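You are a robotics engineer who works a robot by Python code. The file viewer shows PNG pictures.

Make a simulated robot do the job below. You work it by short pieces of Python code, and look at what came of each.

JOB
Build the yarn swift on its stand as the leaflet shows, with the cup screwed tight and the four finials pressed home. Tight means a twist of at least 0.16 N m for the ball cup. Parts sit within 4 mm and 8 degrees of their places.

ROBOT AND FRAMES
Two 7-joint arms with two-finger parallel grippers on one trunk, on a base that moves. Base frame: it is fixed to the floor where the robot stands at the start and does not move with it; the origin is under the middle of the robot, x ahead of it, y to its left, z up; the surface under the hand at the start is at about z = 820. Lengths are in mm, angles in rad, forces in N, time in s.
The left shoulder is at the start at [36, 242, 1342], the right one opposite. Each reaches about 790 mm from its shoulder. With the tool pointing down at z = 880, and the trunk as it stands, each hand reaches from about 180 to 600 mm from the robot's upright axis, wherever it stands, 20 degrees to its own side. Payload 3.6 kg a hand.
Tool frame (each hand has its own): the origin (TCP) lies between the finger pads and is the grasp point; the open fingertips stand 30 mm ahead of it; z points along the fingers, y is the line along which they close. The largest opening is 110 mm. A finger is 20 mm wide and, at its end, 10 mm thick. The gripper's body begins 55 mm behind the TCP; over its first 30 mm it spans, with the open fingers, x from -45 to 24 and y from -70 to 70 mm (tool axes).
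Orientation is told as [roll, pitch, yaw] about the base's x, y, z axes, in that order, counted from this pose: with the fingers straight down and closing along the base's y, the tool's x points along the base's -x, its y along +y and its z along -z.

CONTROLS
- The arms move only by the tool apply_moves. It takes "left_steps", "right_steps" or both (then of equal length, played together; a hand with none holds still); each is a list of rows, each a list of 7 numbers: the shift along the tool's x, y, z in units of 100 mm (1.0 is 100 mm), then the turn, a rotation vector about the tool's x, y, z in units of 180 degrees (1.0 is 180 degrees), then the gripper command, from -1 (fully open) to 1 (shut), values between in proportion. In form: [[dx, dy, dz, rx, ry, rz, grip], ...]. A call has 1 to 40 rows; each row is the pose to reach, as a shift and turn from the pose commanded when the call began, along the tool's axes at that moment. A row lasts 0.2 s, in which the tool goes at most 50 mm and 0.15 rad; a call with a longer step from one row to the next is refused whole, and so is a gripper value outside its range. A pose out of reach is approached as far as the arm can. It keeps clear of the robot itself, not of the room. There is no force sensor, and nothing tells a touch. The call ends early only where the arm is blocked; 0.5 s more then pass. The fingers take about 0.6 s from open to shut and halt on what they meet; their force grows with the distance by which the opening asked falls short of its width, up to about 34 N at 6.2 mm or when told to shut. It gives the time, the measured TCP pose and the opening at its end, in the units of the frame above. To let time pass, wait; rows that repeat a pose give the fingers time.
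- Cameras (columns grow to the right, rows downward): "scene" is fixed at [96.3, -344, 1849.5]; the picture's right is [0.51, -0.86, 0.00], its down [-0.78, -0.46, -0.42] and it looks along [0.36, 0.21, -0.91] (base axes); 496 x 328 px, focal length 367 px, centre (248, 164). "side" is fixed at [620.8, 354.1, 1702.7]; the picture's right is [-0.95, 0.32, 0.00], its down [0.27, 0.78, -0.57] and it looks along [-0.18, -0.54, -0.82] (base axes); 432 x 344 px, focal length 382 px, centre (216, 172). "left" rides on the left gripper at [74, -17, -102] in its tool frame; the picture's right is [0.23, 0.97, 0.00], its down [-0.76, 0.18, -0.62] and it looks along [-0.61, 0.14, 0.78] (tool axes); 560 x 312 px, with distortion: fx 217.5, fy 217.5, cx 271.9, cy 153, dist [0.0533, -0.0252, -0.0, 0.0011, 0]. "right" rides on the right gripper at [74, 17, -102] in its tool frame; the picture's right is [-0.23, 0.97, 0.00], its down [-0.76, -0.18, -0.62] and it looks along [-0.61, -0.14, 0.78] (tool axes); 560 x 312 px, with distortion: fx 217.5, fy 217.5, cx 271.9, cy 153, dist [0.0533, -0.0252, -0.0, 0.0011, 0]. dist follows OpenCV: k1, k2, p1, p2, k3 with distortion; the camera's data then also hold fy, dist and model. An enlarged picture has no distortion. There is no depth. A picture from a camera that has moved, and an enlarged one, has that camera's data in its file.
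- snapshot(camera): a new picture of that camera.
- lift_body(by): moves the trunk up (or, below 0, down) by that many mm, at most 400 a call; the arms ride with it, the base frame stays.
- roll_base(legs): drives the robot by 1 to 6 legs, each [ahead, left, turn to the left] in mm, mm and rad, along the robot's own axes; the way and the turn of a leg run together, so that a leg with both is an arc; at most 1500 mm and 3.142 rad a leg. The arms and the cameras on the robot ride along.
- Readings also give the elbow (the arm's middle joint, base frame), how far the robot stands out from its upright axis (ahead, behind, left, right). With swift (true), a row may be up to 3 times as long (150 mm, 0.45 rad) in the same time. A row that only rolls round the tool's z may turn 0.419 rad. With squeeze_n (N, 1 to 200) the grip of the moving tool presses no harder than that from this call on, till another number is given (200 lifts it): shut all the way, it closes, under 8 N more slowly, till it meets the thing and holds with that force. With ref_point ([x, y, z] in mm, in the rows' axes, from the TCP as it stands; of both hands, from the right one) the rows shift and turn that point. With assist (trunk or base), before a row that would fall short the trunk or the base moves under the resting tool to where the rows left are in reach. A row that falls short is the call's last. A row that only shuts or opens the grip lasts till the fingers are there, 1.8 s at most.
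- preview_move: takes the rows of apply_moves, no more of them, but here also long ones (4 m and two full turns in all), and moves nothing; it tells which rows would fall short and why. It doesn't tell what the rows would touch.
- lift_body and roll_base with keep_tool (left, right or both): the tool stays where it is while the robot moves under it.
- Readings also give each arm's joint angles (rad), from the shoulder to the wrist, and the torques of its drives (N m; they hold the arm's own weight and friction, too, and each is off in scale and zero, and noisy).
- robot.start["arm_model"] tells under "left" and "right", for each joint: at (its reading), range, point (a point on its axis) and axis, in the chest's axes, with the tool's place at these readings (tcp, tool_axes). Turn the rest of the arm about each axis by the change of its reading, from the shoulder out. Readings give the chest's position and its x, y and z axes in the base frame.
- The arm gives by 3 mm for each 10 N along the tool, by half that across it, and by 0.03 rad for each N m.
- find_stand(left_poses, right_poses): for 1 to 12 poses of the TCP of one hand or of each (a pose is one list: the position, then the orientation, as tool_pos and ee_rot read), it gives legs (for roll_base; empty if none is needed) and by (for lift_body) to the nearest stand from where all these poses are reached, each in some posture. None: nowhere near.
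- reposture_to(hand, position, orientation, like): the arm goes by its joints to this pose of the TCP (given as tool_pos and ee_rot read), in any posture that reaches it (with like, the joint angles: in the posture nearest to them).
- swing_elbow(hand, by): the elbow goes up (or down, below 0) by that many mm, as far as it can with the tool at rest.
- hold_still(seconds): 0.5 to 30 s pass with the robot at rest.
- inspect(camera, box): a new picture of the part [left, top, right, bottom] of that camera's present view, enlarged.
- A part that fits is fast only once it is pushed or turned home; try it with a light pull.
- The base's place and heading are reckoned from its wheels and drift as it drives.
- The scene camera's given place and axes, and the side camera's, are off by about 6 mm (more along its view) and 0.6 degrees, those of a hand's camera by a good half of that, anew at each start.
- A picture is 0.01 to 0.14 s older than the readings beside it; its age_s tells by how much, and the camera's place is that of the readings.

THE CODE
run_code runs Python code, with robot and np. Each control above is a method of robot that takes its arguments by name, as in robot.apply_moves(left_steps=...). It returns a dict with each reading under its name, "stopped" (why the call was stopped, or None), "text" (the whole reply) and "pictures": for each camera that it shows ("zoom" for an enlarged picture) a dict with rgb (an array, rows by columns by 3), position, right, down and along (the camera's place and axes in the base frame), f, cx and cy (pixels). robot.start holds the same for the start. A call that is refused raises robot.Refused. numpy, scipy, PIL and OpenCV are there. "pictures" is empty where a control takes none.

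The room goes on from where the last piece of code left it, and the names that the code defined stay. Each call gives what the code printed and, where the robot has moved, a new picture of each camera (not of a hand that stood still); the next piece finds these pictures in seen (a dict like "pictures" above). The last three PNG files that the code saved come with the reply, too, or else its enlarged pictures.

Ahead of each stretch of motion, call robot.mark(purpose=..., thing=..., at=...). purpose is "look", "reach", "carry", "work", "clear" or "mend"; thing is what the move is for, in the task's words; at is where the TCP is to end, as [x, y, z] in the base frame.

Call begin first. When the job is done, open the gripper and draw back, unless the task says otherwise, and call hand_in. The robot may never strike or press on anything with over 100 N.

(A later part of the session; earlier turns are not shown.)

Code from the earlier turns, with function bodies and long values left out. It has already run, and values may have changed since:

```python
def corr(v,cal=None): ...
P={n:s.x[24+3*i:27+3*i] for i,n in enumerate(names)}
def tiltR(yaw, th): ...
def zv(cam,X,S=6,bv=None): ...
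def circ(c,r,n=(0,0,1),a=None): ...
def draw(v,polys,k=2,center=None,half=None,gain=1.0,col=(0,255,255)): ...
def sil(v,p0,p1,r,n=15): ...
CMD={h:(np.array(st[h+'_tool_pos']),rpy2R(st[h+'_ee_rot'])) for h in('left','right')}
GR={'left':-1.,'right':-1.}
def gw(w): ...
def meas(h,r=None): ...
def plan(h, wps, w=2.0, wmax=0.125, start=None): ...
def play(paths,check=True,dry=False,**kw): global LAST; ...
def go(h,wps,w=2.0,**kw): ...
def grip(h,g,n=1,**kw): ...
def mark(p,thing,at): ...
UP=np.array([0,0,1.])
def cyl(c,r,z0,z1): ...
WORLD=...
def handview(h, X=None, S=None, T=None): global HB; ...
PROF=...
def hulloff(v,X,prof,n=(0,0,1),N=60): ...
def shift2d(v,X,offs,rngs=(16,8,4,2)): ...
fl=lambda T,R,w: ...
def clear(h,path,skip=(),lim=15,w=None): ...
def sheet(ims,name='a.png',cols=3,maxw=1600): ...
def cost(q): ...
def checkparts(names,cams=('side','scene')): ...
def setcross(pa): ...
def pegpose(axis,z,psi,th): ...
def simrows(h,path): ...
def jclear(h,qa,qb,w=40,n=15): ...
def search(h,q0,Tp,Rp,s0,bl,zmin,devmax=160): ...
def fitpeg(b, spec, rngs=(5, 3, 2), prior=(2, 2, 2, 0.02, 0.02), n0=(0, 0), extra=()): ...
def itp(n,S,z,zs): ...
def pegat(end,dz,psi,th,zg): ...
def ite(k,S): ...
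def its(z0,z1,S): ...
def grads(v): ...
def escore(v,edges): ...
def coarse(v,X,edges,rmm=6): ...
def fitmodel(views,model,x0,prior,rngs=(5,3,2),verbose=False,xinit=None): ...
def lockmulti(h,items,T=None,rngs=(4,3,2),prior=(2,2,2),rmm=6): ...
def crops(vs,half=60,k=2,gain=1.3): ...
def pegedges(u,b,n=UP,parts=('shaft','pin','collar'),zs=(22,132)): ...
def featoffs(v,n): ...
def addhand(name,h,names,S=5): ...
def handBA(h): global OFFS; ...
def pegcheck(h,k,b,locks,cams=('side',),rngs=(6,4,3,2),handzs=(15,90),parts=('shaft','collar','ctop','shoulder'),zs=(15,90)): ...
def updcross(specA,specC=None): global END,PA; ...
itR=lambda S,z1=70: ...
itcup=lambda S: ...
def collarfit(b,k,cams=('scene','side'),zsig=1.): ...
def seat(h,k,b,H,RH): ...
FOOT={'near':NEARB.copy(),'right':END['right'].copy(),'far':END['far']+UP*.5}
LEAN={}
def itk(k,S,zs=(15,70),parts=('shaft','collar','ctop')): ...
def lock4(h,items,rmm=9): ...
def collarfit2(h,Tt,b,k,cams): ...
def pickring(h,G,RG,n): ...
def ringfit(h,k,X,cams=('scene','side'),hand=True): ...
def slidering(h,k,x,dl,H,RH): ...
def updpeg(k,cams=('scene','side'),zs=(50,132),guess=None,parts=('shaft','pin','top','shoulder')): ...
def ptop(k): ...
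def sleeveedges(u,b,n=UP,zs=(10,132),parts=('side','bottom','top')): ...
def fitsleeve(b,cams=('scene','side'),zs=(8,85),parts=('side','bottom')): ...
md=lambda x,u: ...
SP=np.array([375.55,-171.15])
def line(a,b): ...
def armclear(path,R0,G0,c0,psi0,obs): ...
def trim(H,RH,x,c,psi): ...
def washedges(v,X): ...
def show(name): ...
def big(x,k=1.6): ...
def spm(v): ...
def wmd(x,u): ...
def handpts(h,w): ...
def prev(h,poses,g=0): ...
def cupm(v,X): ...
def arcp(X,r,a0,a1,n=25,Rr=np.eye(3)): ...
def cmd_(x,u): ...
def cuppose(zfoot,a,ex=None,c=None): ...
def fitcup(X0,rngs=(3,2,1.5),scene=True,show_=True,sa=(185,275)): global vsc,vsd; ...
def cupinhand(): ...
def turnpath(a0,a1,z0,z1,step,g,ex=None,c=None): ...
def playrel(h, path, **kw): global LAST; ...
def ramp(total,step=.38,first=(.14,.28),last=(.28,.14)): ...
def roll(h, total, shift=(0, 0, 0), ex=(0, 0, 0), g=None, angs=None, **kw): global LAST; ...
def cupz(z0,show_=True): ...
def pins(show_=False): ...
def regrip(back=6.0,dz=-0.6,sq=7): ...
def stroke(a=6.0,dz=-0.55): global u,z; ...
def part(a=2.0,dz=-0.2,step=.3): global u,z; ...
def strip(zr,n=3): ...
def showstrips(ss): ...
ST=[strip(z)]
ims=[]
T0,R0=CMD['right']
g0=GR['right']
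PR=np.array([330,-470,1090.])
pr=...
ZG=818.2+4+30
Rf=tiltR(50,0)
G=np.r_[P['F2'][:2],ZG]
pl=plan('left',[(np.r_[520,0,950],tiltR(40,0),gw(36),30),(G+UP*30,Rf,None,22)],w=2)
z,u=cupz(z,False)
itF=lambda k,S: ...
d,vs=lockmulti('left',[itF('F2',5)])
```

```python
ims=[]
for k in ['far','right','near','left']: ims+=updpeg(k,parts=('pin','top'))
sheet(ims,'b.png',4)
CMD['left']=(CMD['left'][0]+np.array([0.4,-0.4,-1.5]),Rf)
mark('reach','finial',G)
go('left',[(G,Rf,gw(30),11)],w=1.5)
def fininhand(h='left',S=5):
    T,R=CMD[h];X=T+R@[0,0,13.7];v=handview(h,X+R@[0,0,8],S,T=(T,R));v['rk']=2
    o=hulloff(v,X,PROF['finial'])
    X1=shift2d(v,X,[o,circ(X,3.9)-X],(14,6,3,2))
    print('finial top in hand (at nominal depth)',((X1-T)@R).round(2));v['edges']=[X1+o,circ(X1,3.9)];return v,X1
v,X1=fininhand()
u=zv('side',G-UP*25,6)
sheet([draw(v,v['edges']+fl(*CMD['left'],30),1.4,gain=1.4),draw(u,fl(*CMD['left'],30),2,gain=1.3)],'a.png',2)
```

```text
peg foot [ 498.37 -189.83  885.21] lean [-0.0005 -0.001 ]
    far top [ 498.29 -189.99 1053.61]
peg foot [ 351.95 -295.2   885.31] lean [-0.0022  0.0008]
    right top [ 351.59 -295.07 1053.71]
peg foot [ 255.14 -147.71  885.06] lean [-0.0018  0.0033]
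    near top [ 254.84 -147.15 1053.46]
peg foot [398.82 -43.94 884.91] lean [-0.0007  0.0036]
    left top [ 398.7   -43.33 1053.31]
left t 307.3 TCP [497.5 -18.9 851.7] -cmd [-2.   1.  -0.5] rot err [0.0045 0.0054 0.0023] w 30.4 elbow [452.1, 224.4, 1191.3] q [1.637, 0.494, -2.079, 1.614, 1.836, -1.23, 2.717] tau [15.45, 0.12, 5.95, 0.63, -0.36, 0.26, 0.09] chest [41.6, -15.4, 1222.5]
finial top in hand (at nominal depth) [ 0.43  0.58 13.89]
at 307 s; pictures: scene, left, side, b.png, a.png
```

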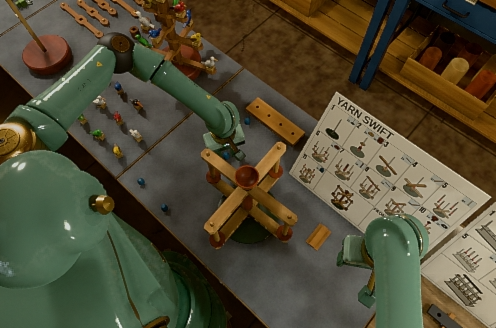

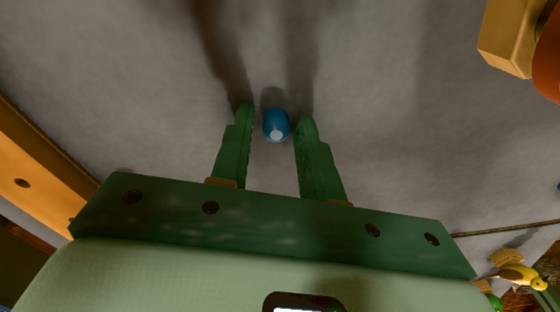

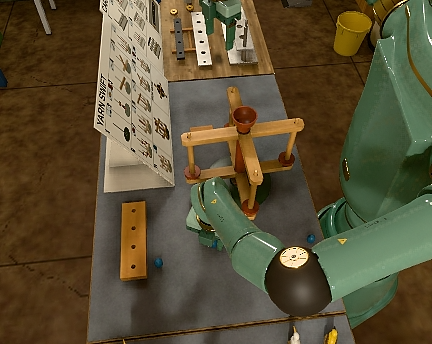

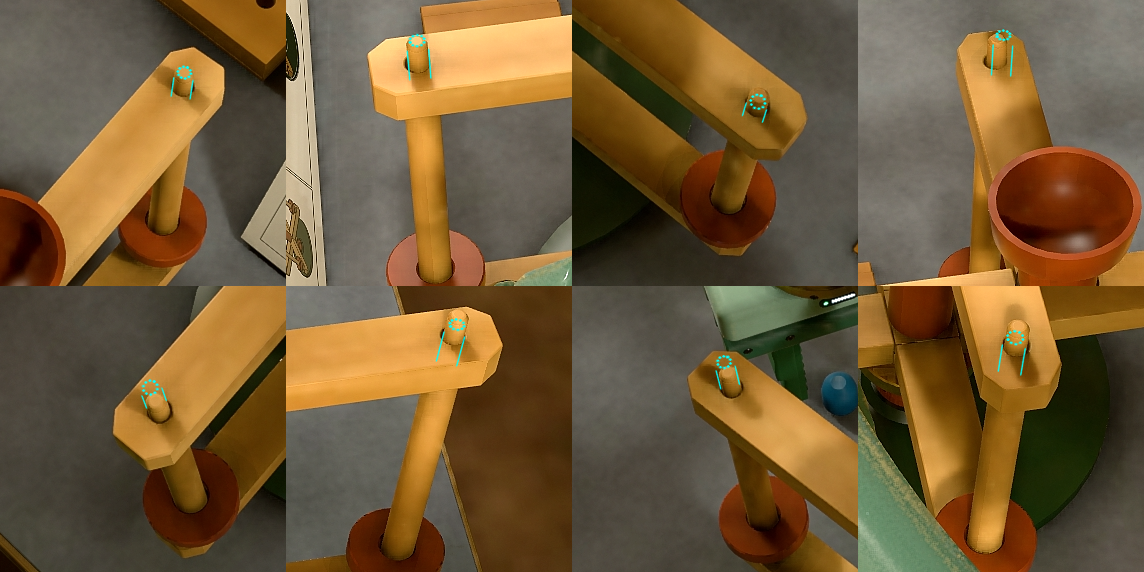

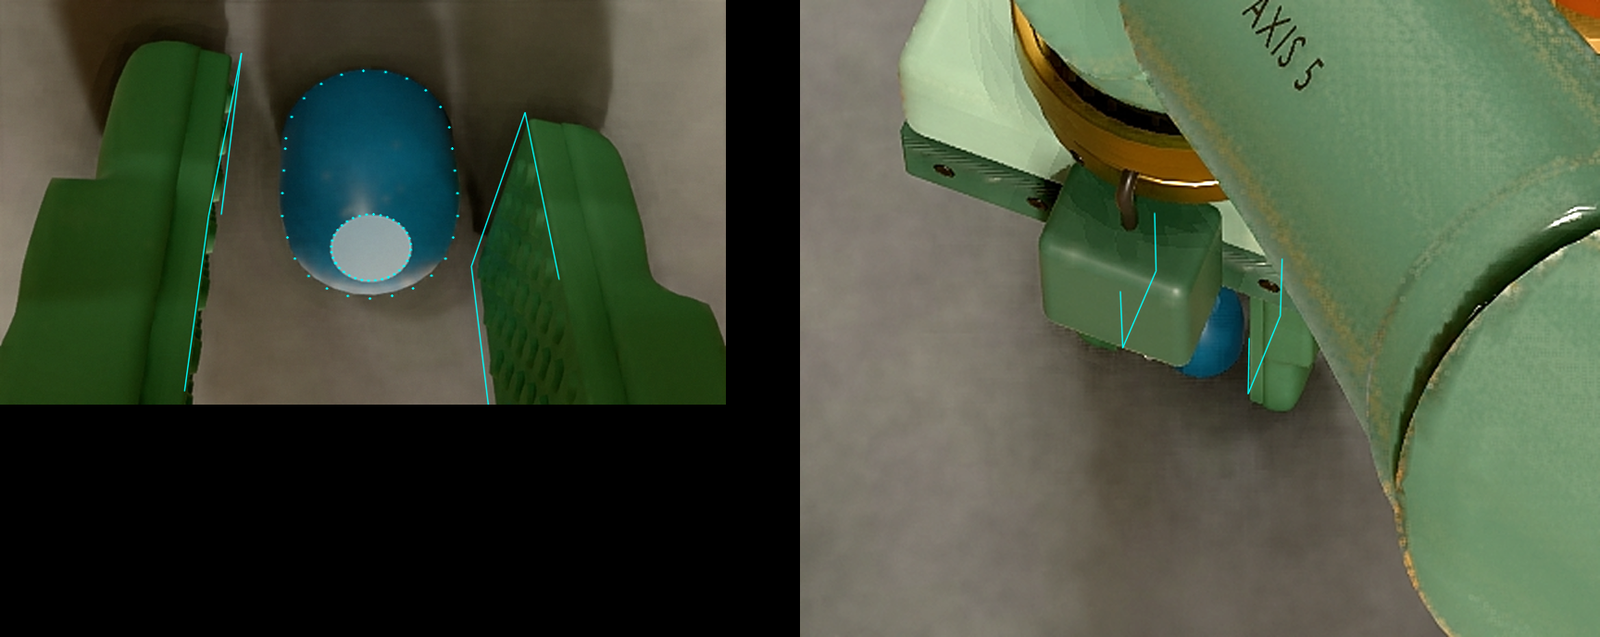

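```python
PIN={'far':np.array([498.35,-190.05,1053.4]),'near':np.array([251.9,-151.8,1053.4]),'left':np.array([395.75,-47.5,1053.4]),'right':np.array([354.1,-294.6,1053.4])}
for k,X in PIN.items():
    FOOT[k]=np.r_[X[:2],885.];LEAN[k]=np.zeros(2);WORLD['peg'+k[0].upper()]=cyl(FOOT[k],7,884,1053)
grip('left',1,1,squeeze_n=200)
HF=PIN['far']+UP*41
pl=plan('left',[(G+[2,2,25],Rf,None,15),(G+[16,4,130],Rf,None,42),(np.r_[515,-40,1075],Rf,None,45),(np.r_[505,-130,1108],Rf,None,42),(HF+UP*10,Rf,None,30),(HF,Rf,None,10)],w=2.5)
clear('left',pl,skip=('F2',),lim=25,w=18)
mark('carry','finial',HF)
play({'left':pl})
v,X1=fininhand(S=3.5)
def pinm(u,X): return [circ(X,2.7)]+sil(u,X-UP*11,X-UP*1.5,4,8)
Xf=HF-UP*13.7
vs=[zv('side',Xf-UP*20,6),zv('scene',Xf-UP*20,6)]
finm=lambda u,X:[X+hulloff(u,X,PROF['finial']),circ(X,3.9)]
sheet([draw(u,finm(u,Xf)+pinm(u,PIN['far']),4,center=Xf-UP*20,half=100,gain=1.4) for u in vs]+[draw(v,v['edges']+pinm(v,PIN['far']),1.5,gain=1.3)],'a.png',2)
```

```text
left t 307.8 TCP [497.3 -18.5 851.8] -cmd [-2.2  1.4 -0.4] rot err [0.0006 0.0008 0.0003] w 17.6 elbow [453.0, 226.4, 1189.0] q [1.637, 0.499, -2.079, 1.62, 1.827, -1.225, 2.719] tau [14.58, -0.77, 6.17, 0.24, -0.22, 0.17, 0.05] chest [41.6, -15.4, 1222.5]
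left 15 rows; near: {('finger', 'table'): (7.1, 0), ('finger', 'pegF'): (11.6, 14), ('finger', 'upB'): (23.2, 14)} ik True q [ 2.03  0.03 -1.92  1.15  2.54 -1.7   2.77] elbow [ 417.   86. 1315.]
left t 311.3 TCP [ 496. -190. 1095.] -cmd [-2.4  0.1  0.6] rot err [0.0006 0.0008 0.0003] w 17.6 elbow [418.3, 89.7, 1313.9] q [2.032, 0.033, -1.918, 1.154, 2.545, -1.709, 2.773] tau [16.3, 1.63, 5.6, -2.08, -0.33, 0.3, 0.03] chest [41.5, -15.5, 1222.5]
finial top in hand (at nominal depth) [-0.06  0.44 13.59]
at 311 s; pictures: scene, left, side, a.png
```

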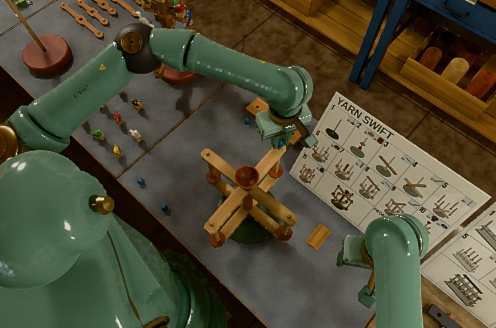

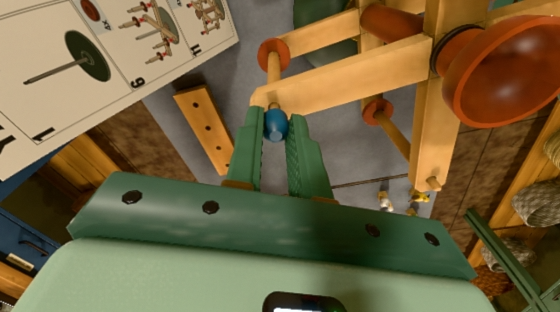

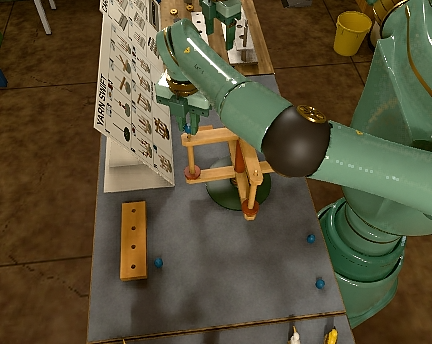

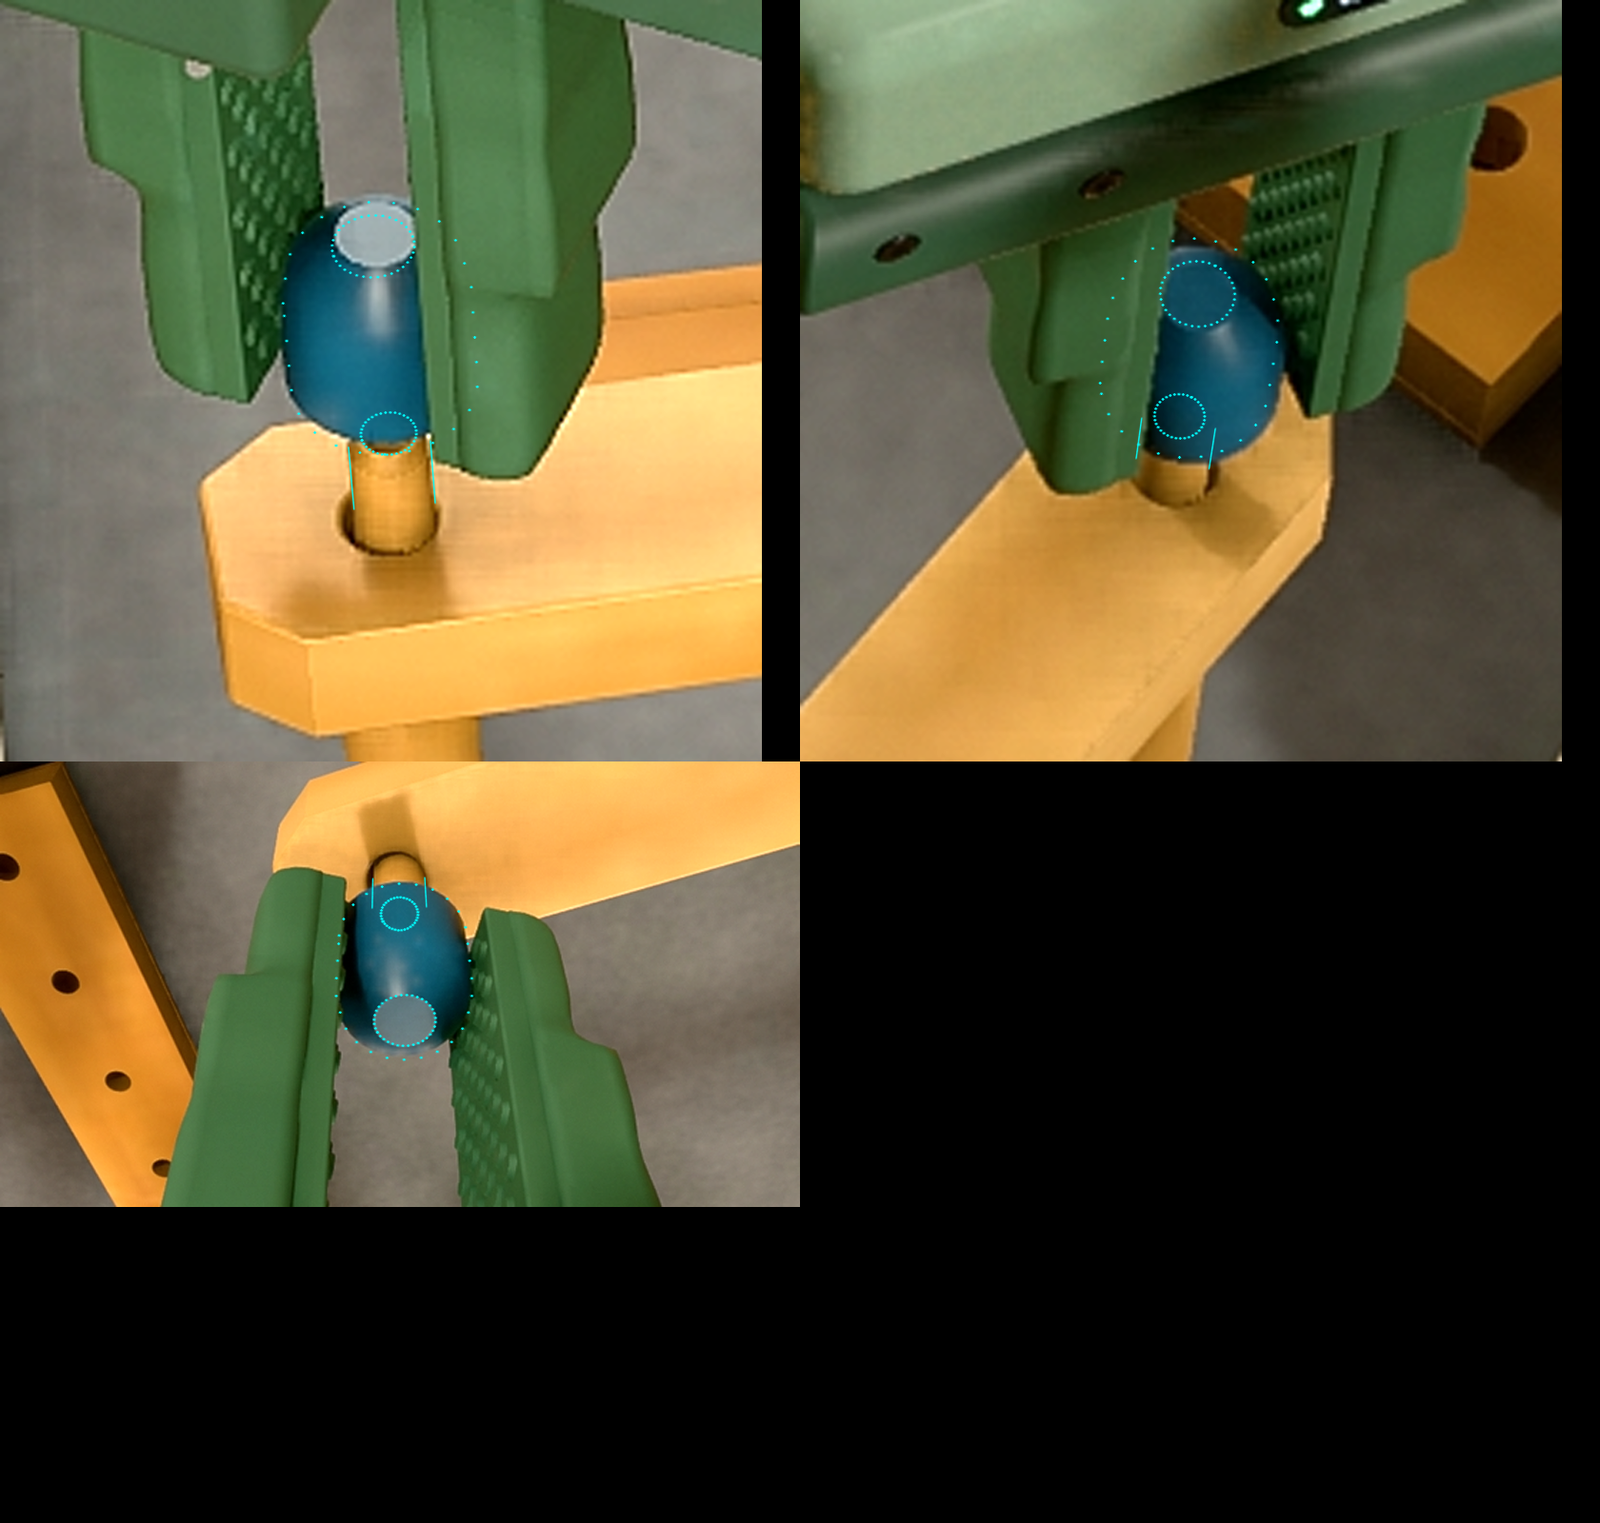

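```python
def hidden(u,Q,T,R,w,m=1.0):
    C=corr(u)[0];a=(Q-T)@R;b=(C-T)@R;out=np.zeros(len(Q),bool)
    boxes=[((-10.5-m,w/2+.3,-55),(10.5+m,w/2+14,30+m)),((-10.5-m,-w/2-14,-55),(10.5+m,-w/2-.3,30+m)),((-25,-70,-110),(25,70,-54)),((-46,-21,-110),(0,21,-54))]
    for lo,hi in boxes:
        dd=b-a;t0=(np.array(lo)-a)/dd;t1=(np.array(hi)-a)/dd;tn=np.minimum(t0,t1).max(1);tf=np.maximum(t0,t1).min(1);out|=(tn<tf)&(tf>0)
    return out
def runs(Q,ok,n=4):
    out=[];cur=[]
    for q,o in zip(Q,ok):
        if o: cur.append(q)
        else:
            if len(cur)>=n: out.append(np.array(cur))
            cur=[]
    if len(cur)>=n: out.append(np.array(cur))
    return out
def fitfin(X0,h='left',cams=('side','scene'),w=17.6,pin=None,held=True,rngs=(6,3,2,1.5),prior=(3,3,3),dz=13.7):
    vs=[zv(c,X0-UP*15,6) for c in cams];X=np.array(X0,float);R=CMD[h][1]
    for u in vs: u['rk']=1.5
    for it_ in range(2):
        for u in vs:
            E=[X+hulloff(u,X,PROF['finial']),circ(X,3.9)];u['E']=[]
            for e in E:
                ok=~hidden(u,e,X+UP*dz if held else CMD[h][0],R,w,1.5)
                u['E']+=[r_-X for r_ in runs(e,ok)]
        X=fitmodel(vs,lambda x,u:[x+e for e in u['E']],X0,prior,rngs if it_==0 else rngs[-2:],xinit=X)
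    ims=[draw(u,[X+e for e in u['E']]+(pinm(u,pin) if pin is not None else []),4,center=X-UP*15,half=95,gain=1.5) for u in vs]
    print('finial top',X.round(2),'' if pin is None else ('vs pin',(X-pin)[:2].round(2),'bottom z %.2f'%(X[2]-20.3)));return X,ims
Xm,ims=fitfin(Xf,pin=PIN['far'])
sheet(ims,'a.png',2)
```

```text
finial top [ 497.94 -190.87 1081.21] ('vs pin', array([-0.41, -0.82]), 'bottom z 1060.91')
at 311 s; pictures: a.png
```

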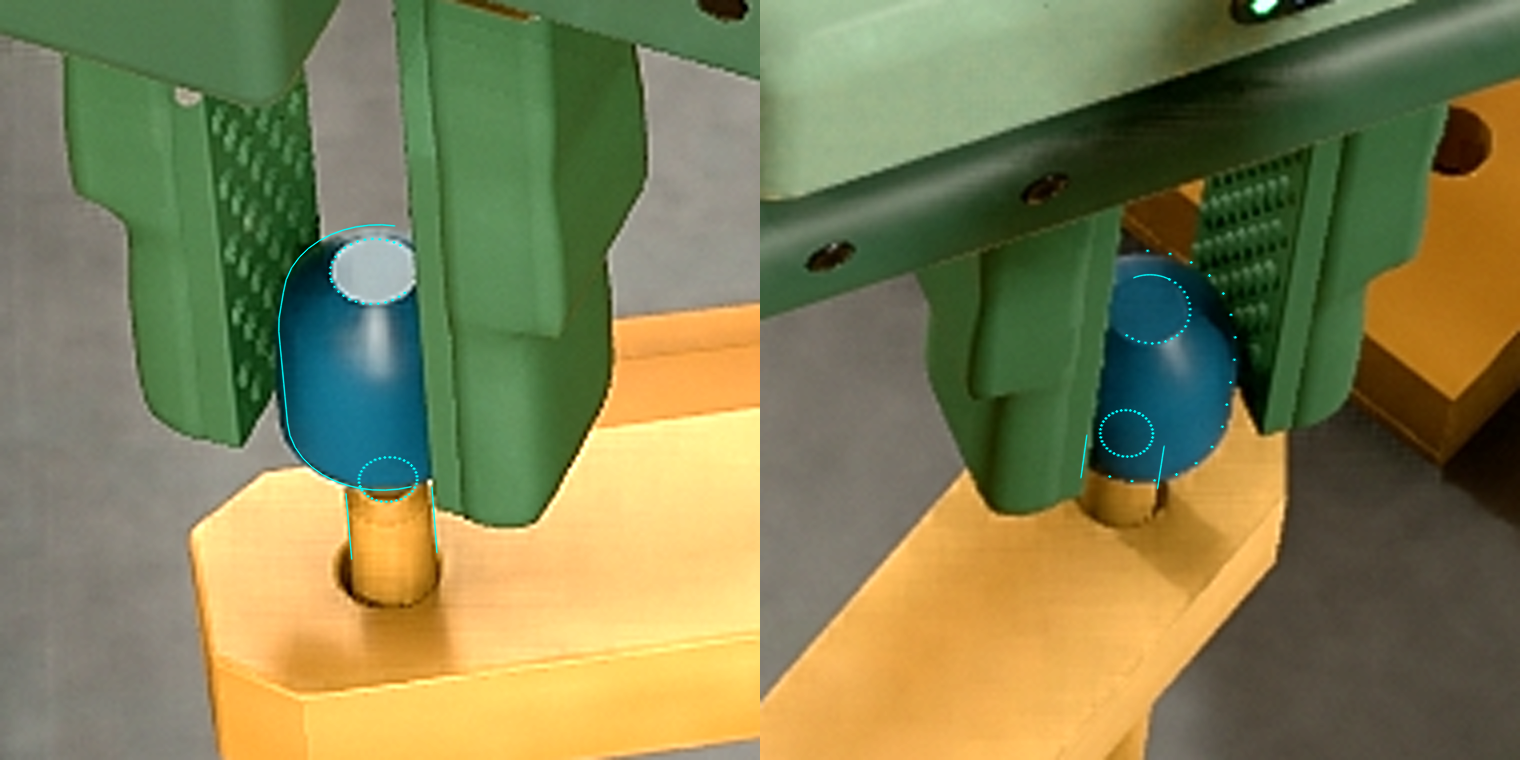

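```python
CMD['left']=(Xm+[0.2,0,0]+UP*13.7,Rf)
def fpose(k,zb): return np.r_[PIN[k][:2],zb+34.]
mark('carry','finial',fpose('far',1047))
go('left',[(fpose('far',1056),Rf,None,4),(fpose('far',1047),Rf,None,3)],w=1)
Xm,ims=fitfin(np.r_[PIN['far'][:2],1047+20.3+.5],pin=PIN['far'])
v,X1=fininhand()
sheet(ims,'a.png',2)
```

```text
left t 312.7 TCP [ 497.7 -189.4 1079.9] -cmd [-0.7  0.7 -1.1] rot err [0.0006 0.0008 0.0003] w 17.6 elbow [416.6, 91.9, 1307.6] q [2.007, 0.037, -1.925, 1.164, 2.513, -1.681, 2.766] tau [16.64, 1.07, 5.61, -2.35, -0.4, 0.26, 0.08] chest [41.6, -15.6, 1222.5]
finial top [ 499.2  -189.58 1067.48] ('vs pin', array([0.85, 0.47]), 'bottom z 1047.18')
finial top in hand (at nominal depth) [-0.05  0.45 13.59]
at 313 s; pictures: scene, left, side, a.png
```

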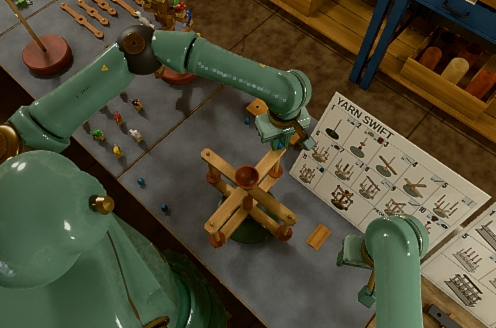

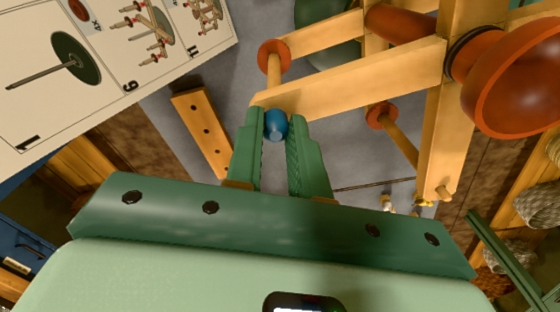

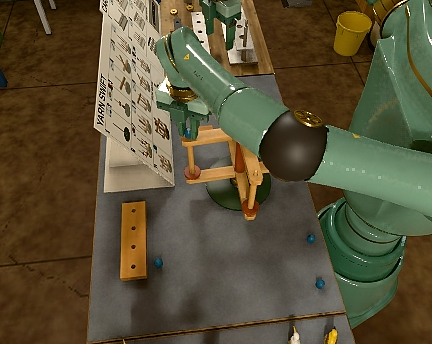

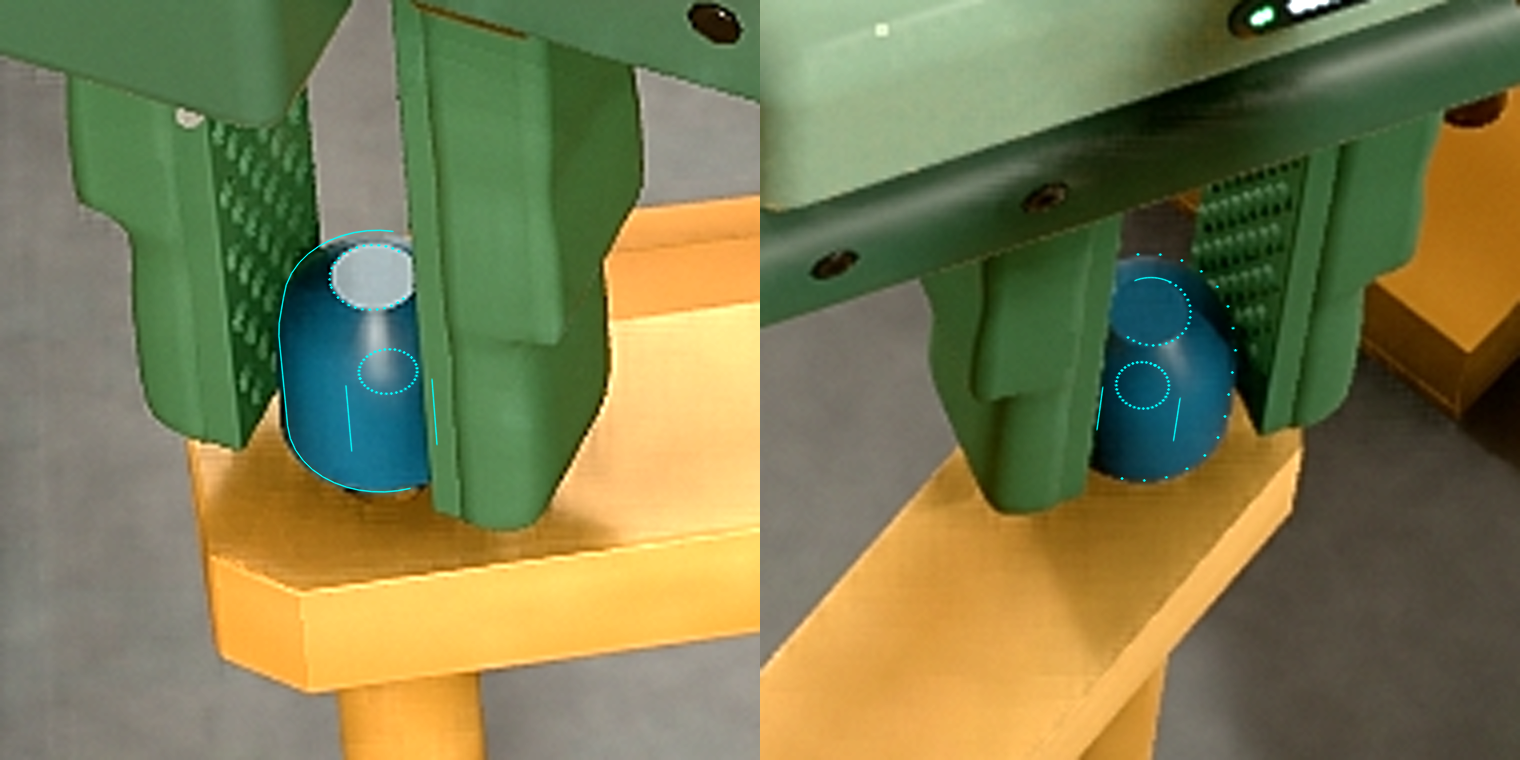

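```python
mark('work','finial',fpose('far',1041))
go('left',[(fpose('far',1036)+[-.3,-.2,0],Rf,None,3)],w=1)
Xm,ims=fitfin(np.r_[PIN['far'][:2],1042+20.3],pin=PIN['far'])
v,X1=fininhand()
sheet(ims,'a.png',2)
```

```text
left t 313.9 TCP [ 496.8 -190.1 1071.6] -cmd [-1.2  0.2  1.6] rot err [0.0006 0.0008 0.0013] w 17.6 elbow [420.4, 87.5, 1303.6] q [1.993, 0.037, -1.93, 1.171, 2.494, -1.662, 2.766] tau [15.21, 1.2, 5.1, -1.44, -0.29, 0.39, 0.08] chest [41.5, -15.5, 1222.5]
finial top [ 498.76 -190.01 1058.47] ('vs pin', array([0.41, 0.04]), 'bottom z 1038.17')
finial top in hand (at nominal depth) [-0.14  0.34 13.55]
at 314 s; pictures: scene, left, side, a.png
```

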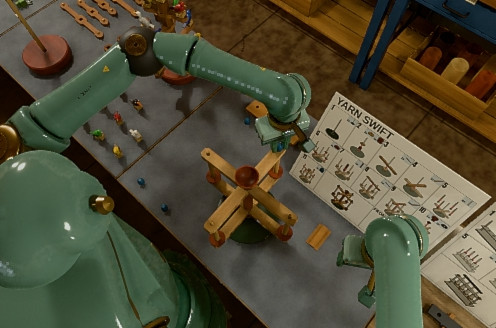

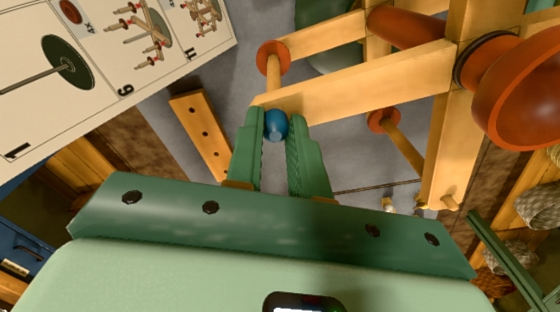

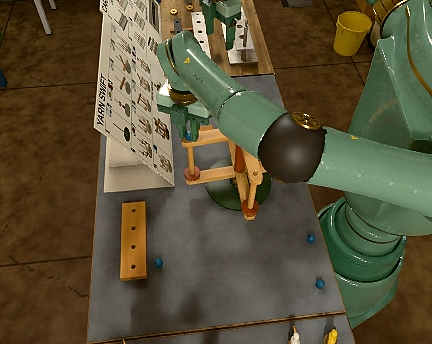

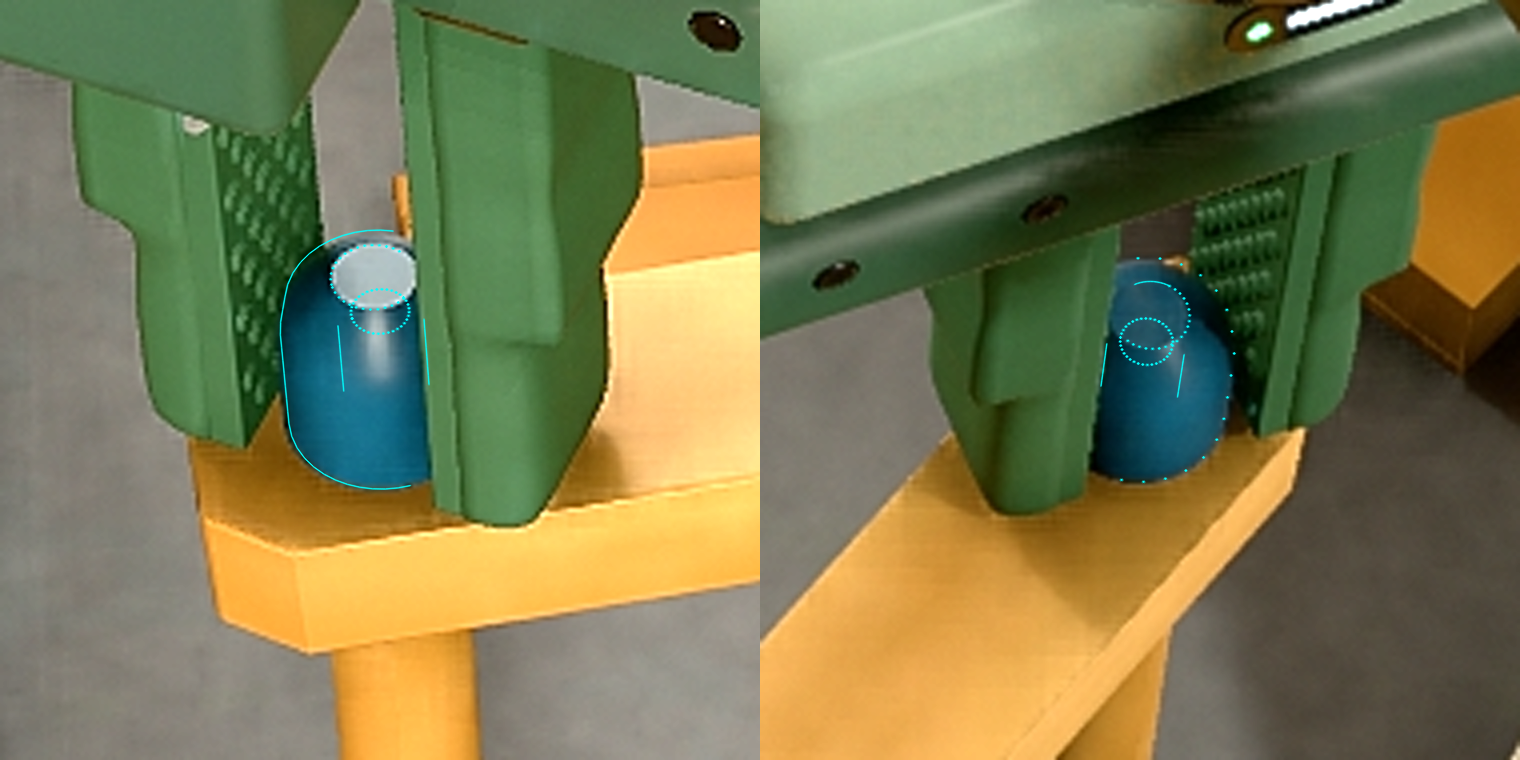

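```python
def endmodel(k,Xa,psi=None):
    # Xa: the arm's top face at the pin hole
    e=np.r_[PIN[k][:2]-SP,0];e/=np.linalg.norm(e);t=np.cross(UP,e)
    return e,t
def fitend(k,z0,cams=('side','scene'),T=None,w=17.6,rngs=(8,4,2,1.5),h='left',xy=None):
    e,t=endmodel(k,None);X0=np.r_[SP+e[:2]*125 if xy is None else xy,z0];R=CMD[h][1];T=CMD[h][0] if T is None else T
    poly=[(-40,14),(8,14),(15,7),(15,-7),(8,-14),(-40,-14)]
    segs=[np.linspace(e*a[0]+t*a[1],e*b[0]+t*b[1],14)[1:-1] for a,b in zip(poly[:-1],poly[1:])]
    vs=[zv(c,X0,6) for c in cams]
    for u in vs:
        u['rk']=1.5;u['E']=[]
        for s in segs:
            Q=X0+s;ok=~hidden(u,Q,T,R,w,1.5);C=corr(u)[0]
            for zz in(0,7,14):
                Y=Q+(C-Q)*(zz/(C[2]-Q[:,2]))[:,None];ok&=np.linalg.norm(Y[:,:2]-X0[:2],axis=1)>10.5
            u['E']+=[r_-X0 for r_ in runs(Q,ok)]
    x=fitmodel(vs,lambda x,u:[x+s for s in u['E']],X0,[1.5,1.5,4],rngs)
    print('arm end',x.round(2));return x,[draw(u,[x+s for s in u['E']],4,center=x+UP*5,half=95,gain=1.3) for u in vs]
Xa,im0=fitend('far',1038.2)
print('gap %.2f'%(Xm[2]-20.3-Xa[2]))
mark('work','finial',fpose('far',1037))
go('left',[(fpose('far',1032.5)+[-.3,-.2,0],Rf,None,2)],w=1)
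Xm,ims=fitfin(np.r_[PIN['far'][:2]+[.4,0],1037.3+20.3],pin=PIN['far'])
Xa,im1=fitend('far',Xm[2]-20.3,T=Xm+UP*13.7)
print('gap %.2f'%(Xm[2]-20.3-Xa[2]))
v,X1=fininhand()
sheet(im0+im1,'a.png',2)
```

```text
arm end [ 502.95 -191.03 1038.  ]
gap 0.17
left t 314.7 TCP [ 497.2 -188.9 1069.8] -cmd [-0.8  1.3  3.3] rot err [ 0.0009 -0.0021  0.0023] w 17.3 elbow [419.9, 86.4, 1302.1] q [1.99, 0.037, -1.93, 1.175, 2.485, -1.655, 2.766] tau [12.56, 0.4, 3.97, -0.47, 0.03, 0.4, 0.12] chest [41.2, -15.3, 1222.6]
finial top [ 498.9  -190.08 1056.89] ('vs pin', array([ 0.55, -0.03]), 'bottom z 1036.59')
arm end [ 503.3  -191.08 1036.96]
gap -0.37
finial top in hand (at nominal depth) [-0.17  0.29 13.54]
at 315 s; pictures: scene, side, a.png
```

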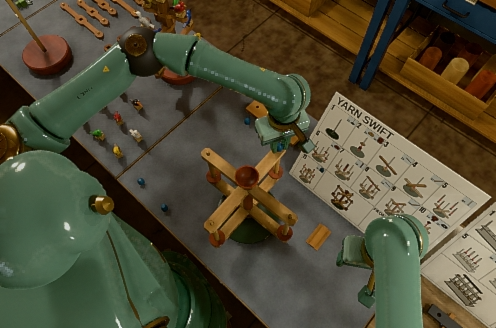

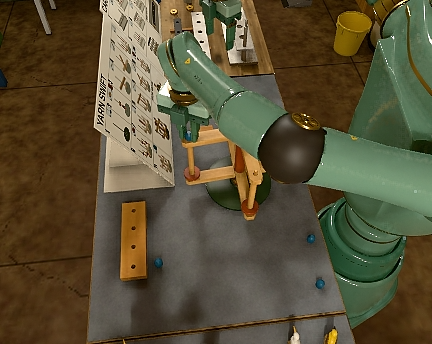

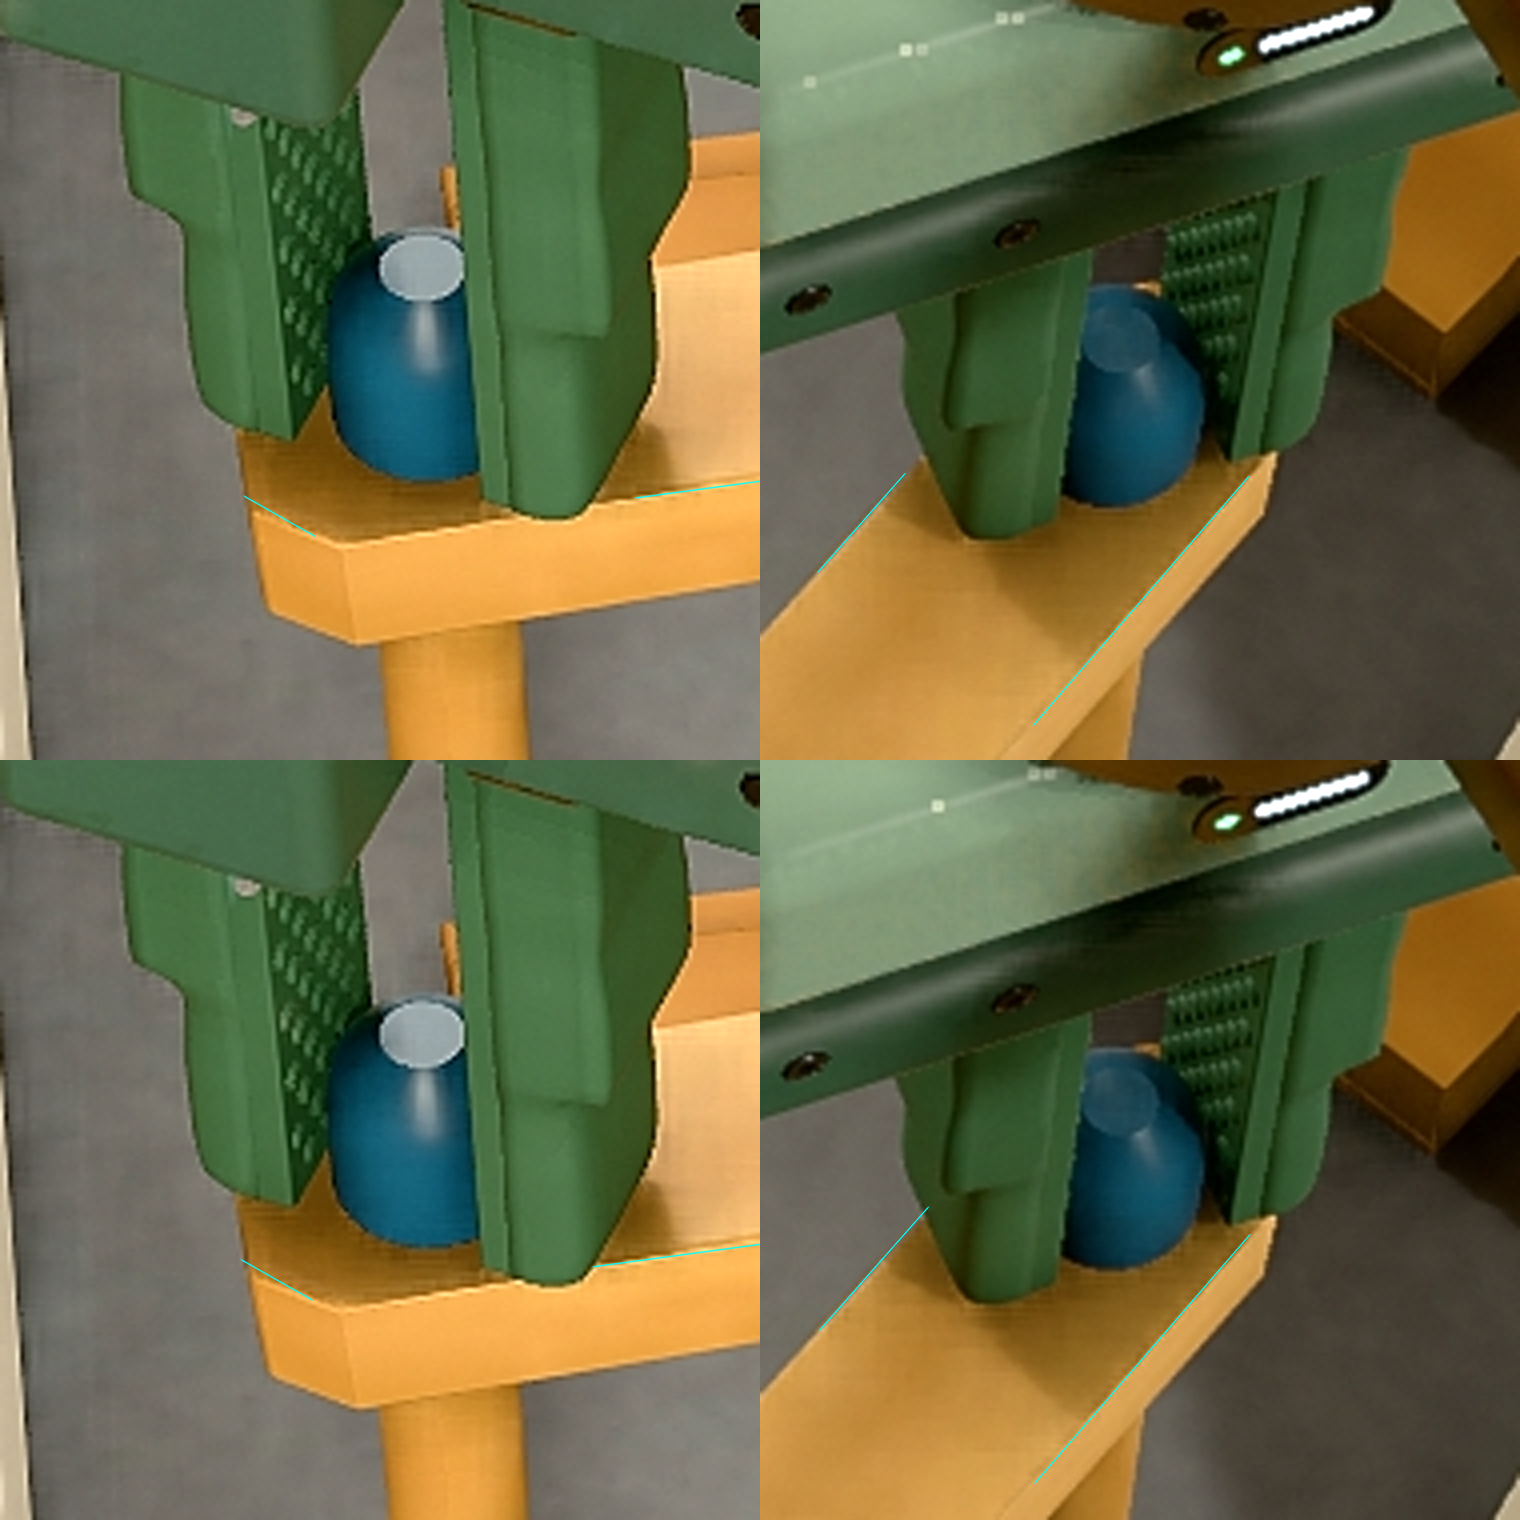

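```python
mark('work','finial',fpose('far',1043.2))
go('left',[(fpose('far',1043.2)+[-.3,-.2,0],Rf,None,4)],w=1)
Xm,ims=fitfin(np.r_[PIN['far'][:2]+[.4,0],1043+20.3],pin=PIN['far'])
Xa,im1=fitend('far',Xm[2]-20.3-1,T=Xm+UP*13.7)
print('gap %.2f'%(Xm[2]-20.3-Xa[2]))
u=zv('side',FOOT['far']+UP*5,6)
sheet(im1+[draw(u,[circ(FOOT['far']+UP*21,21)],3,center=FOOT['far']+UP*5,half=126,gain=1.4)],'a.png',2)
```

```text
left t 315.9 TCP [ 497.1 -188.6 1076.1] -cmd [-0.9  1.7 -1.1] rot err [ 0.0004  0.0036 -0.0017] w 17.3 elbow [419.2, 86.0, 1305.2] q [2.0, 0.035, -1.925, 1.168, 2.506, -1.674, 2.768] tau [17.36, 0.81, 5.76, -2.54, -0.39, 0.27, 0.11] chest [41.6, -15.5, 1222.5]
finial top [ 498.61 -190.27 1063.35] ('vs pin', array([ 0.26, -0.22]), 'bottom z 1043.05')
arm end [ 501.92 -190.91 1041.56]
gap 1.49
at 316 s; pictures: scene, left, side, a.png
```

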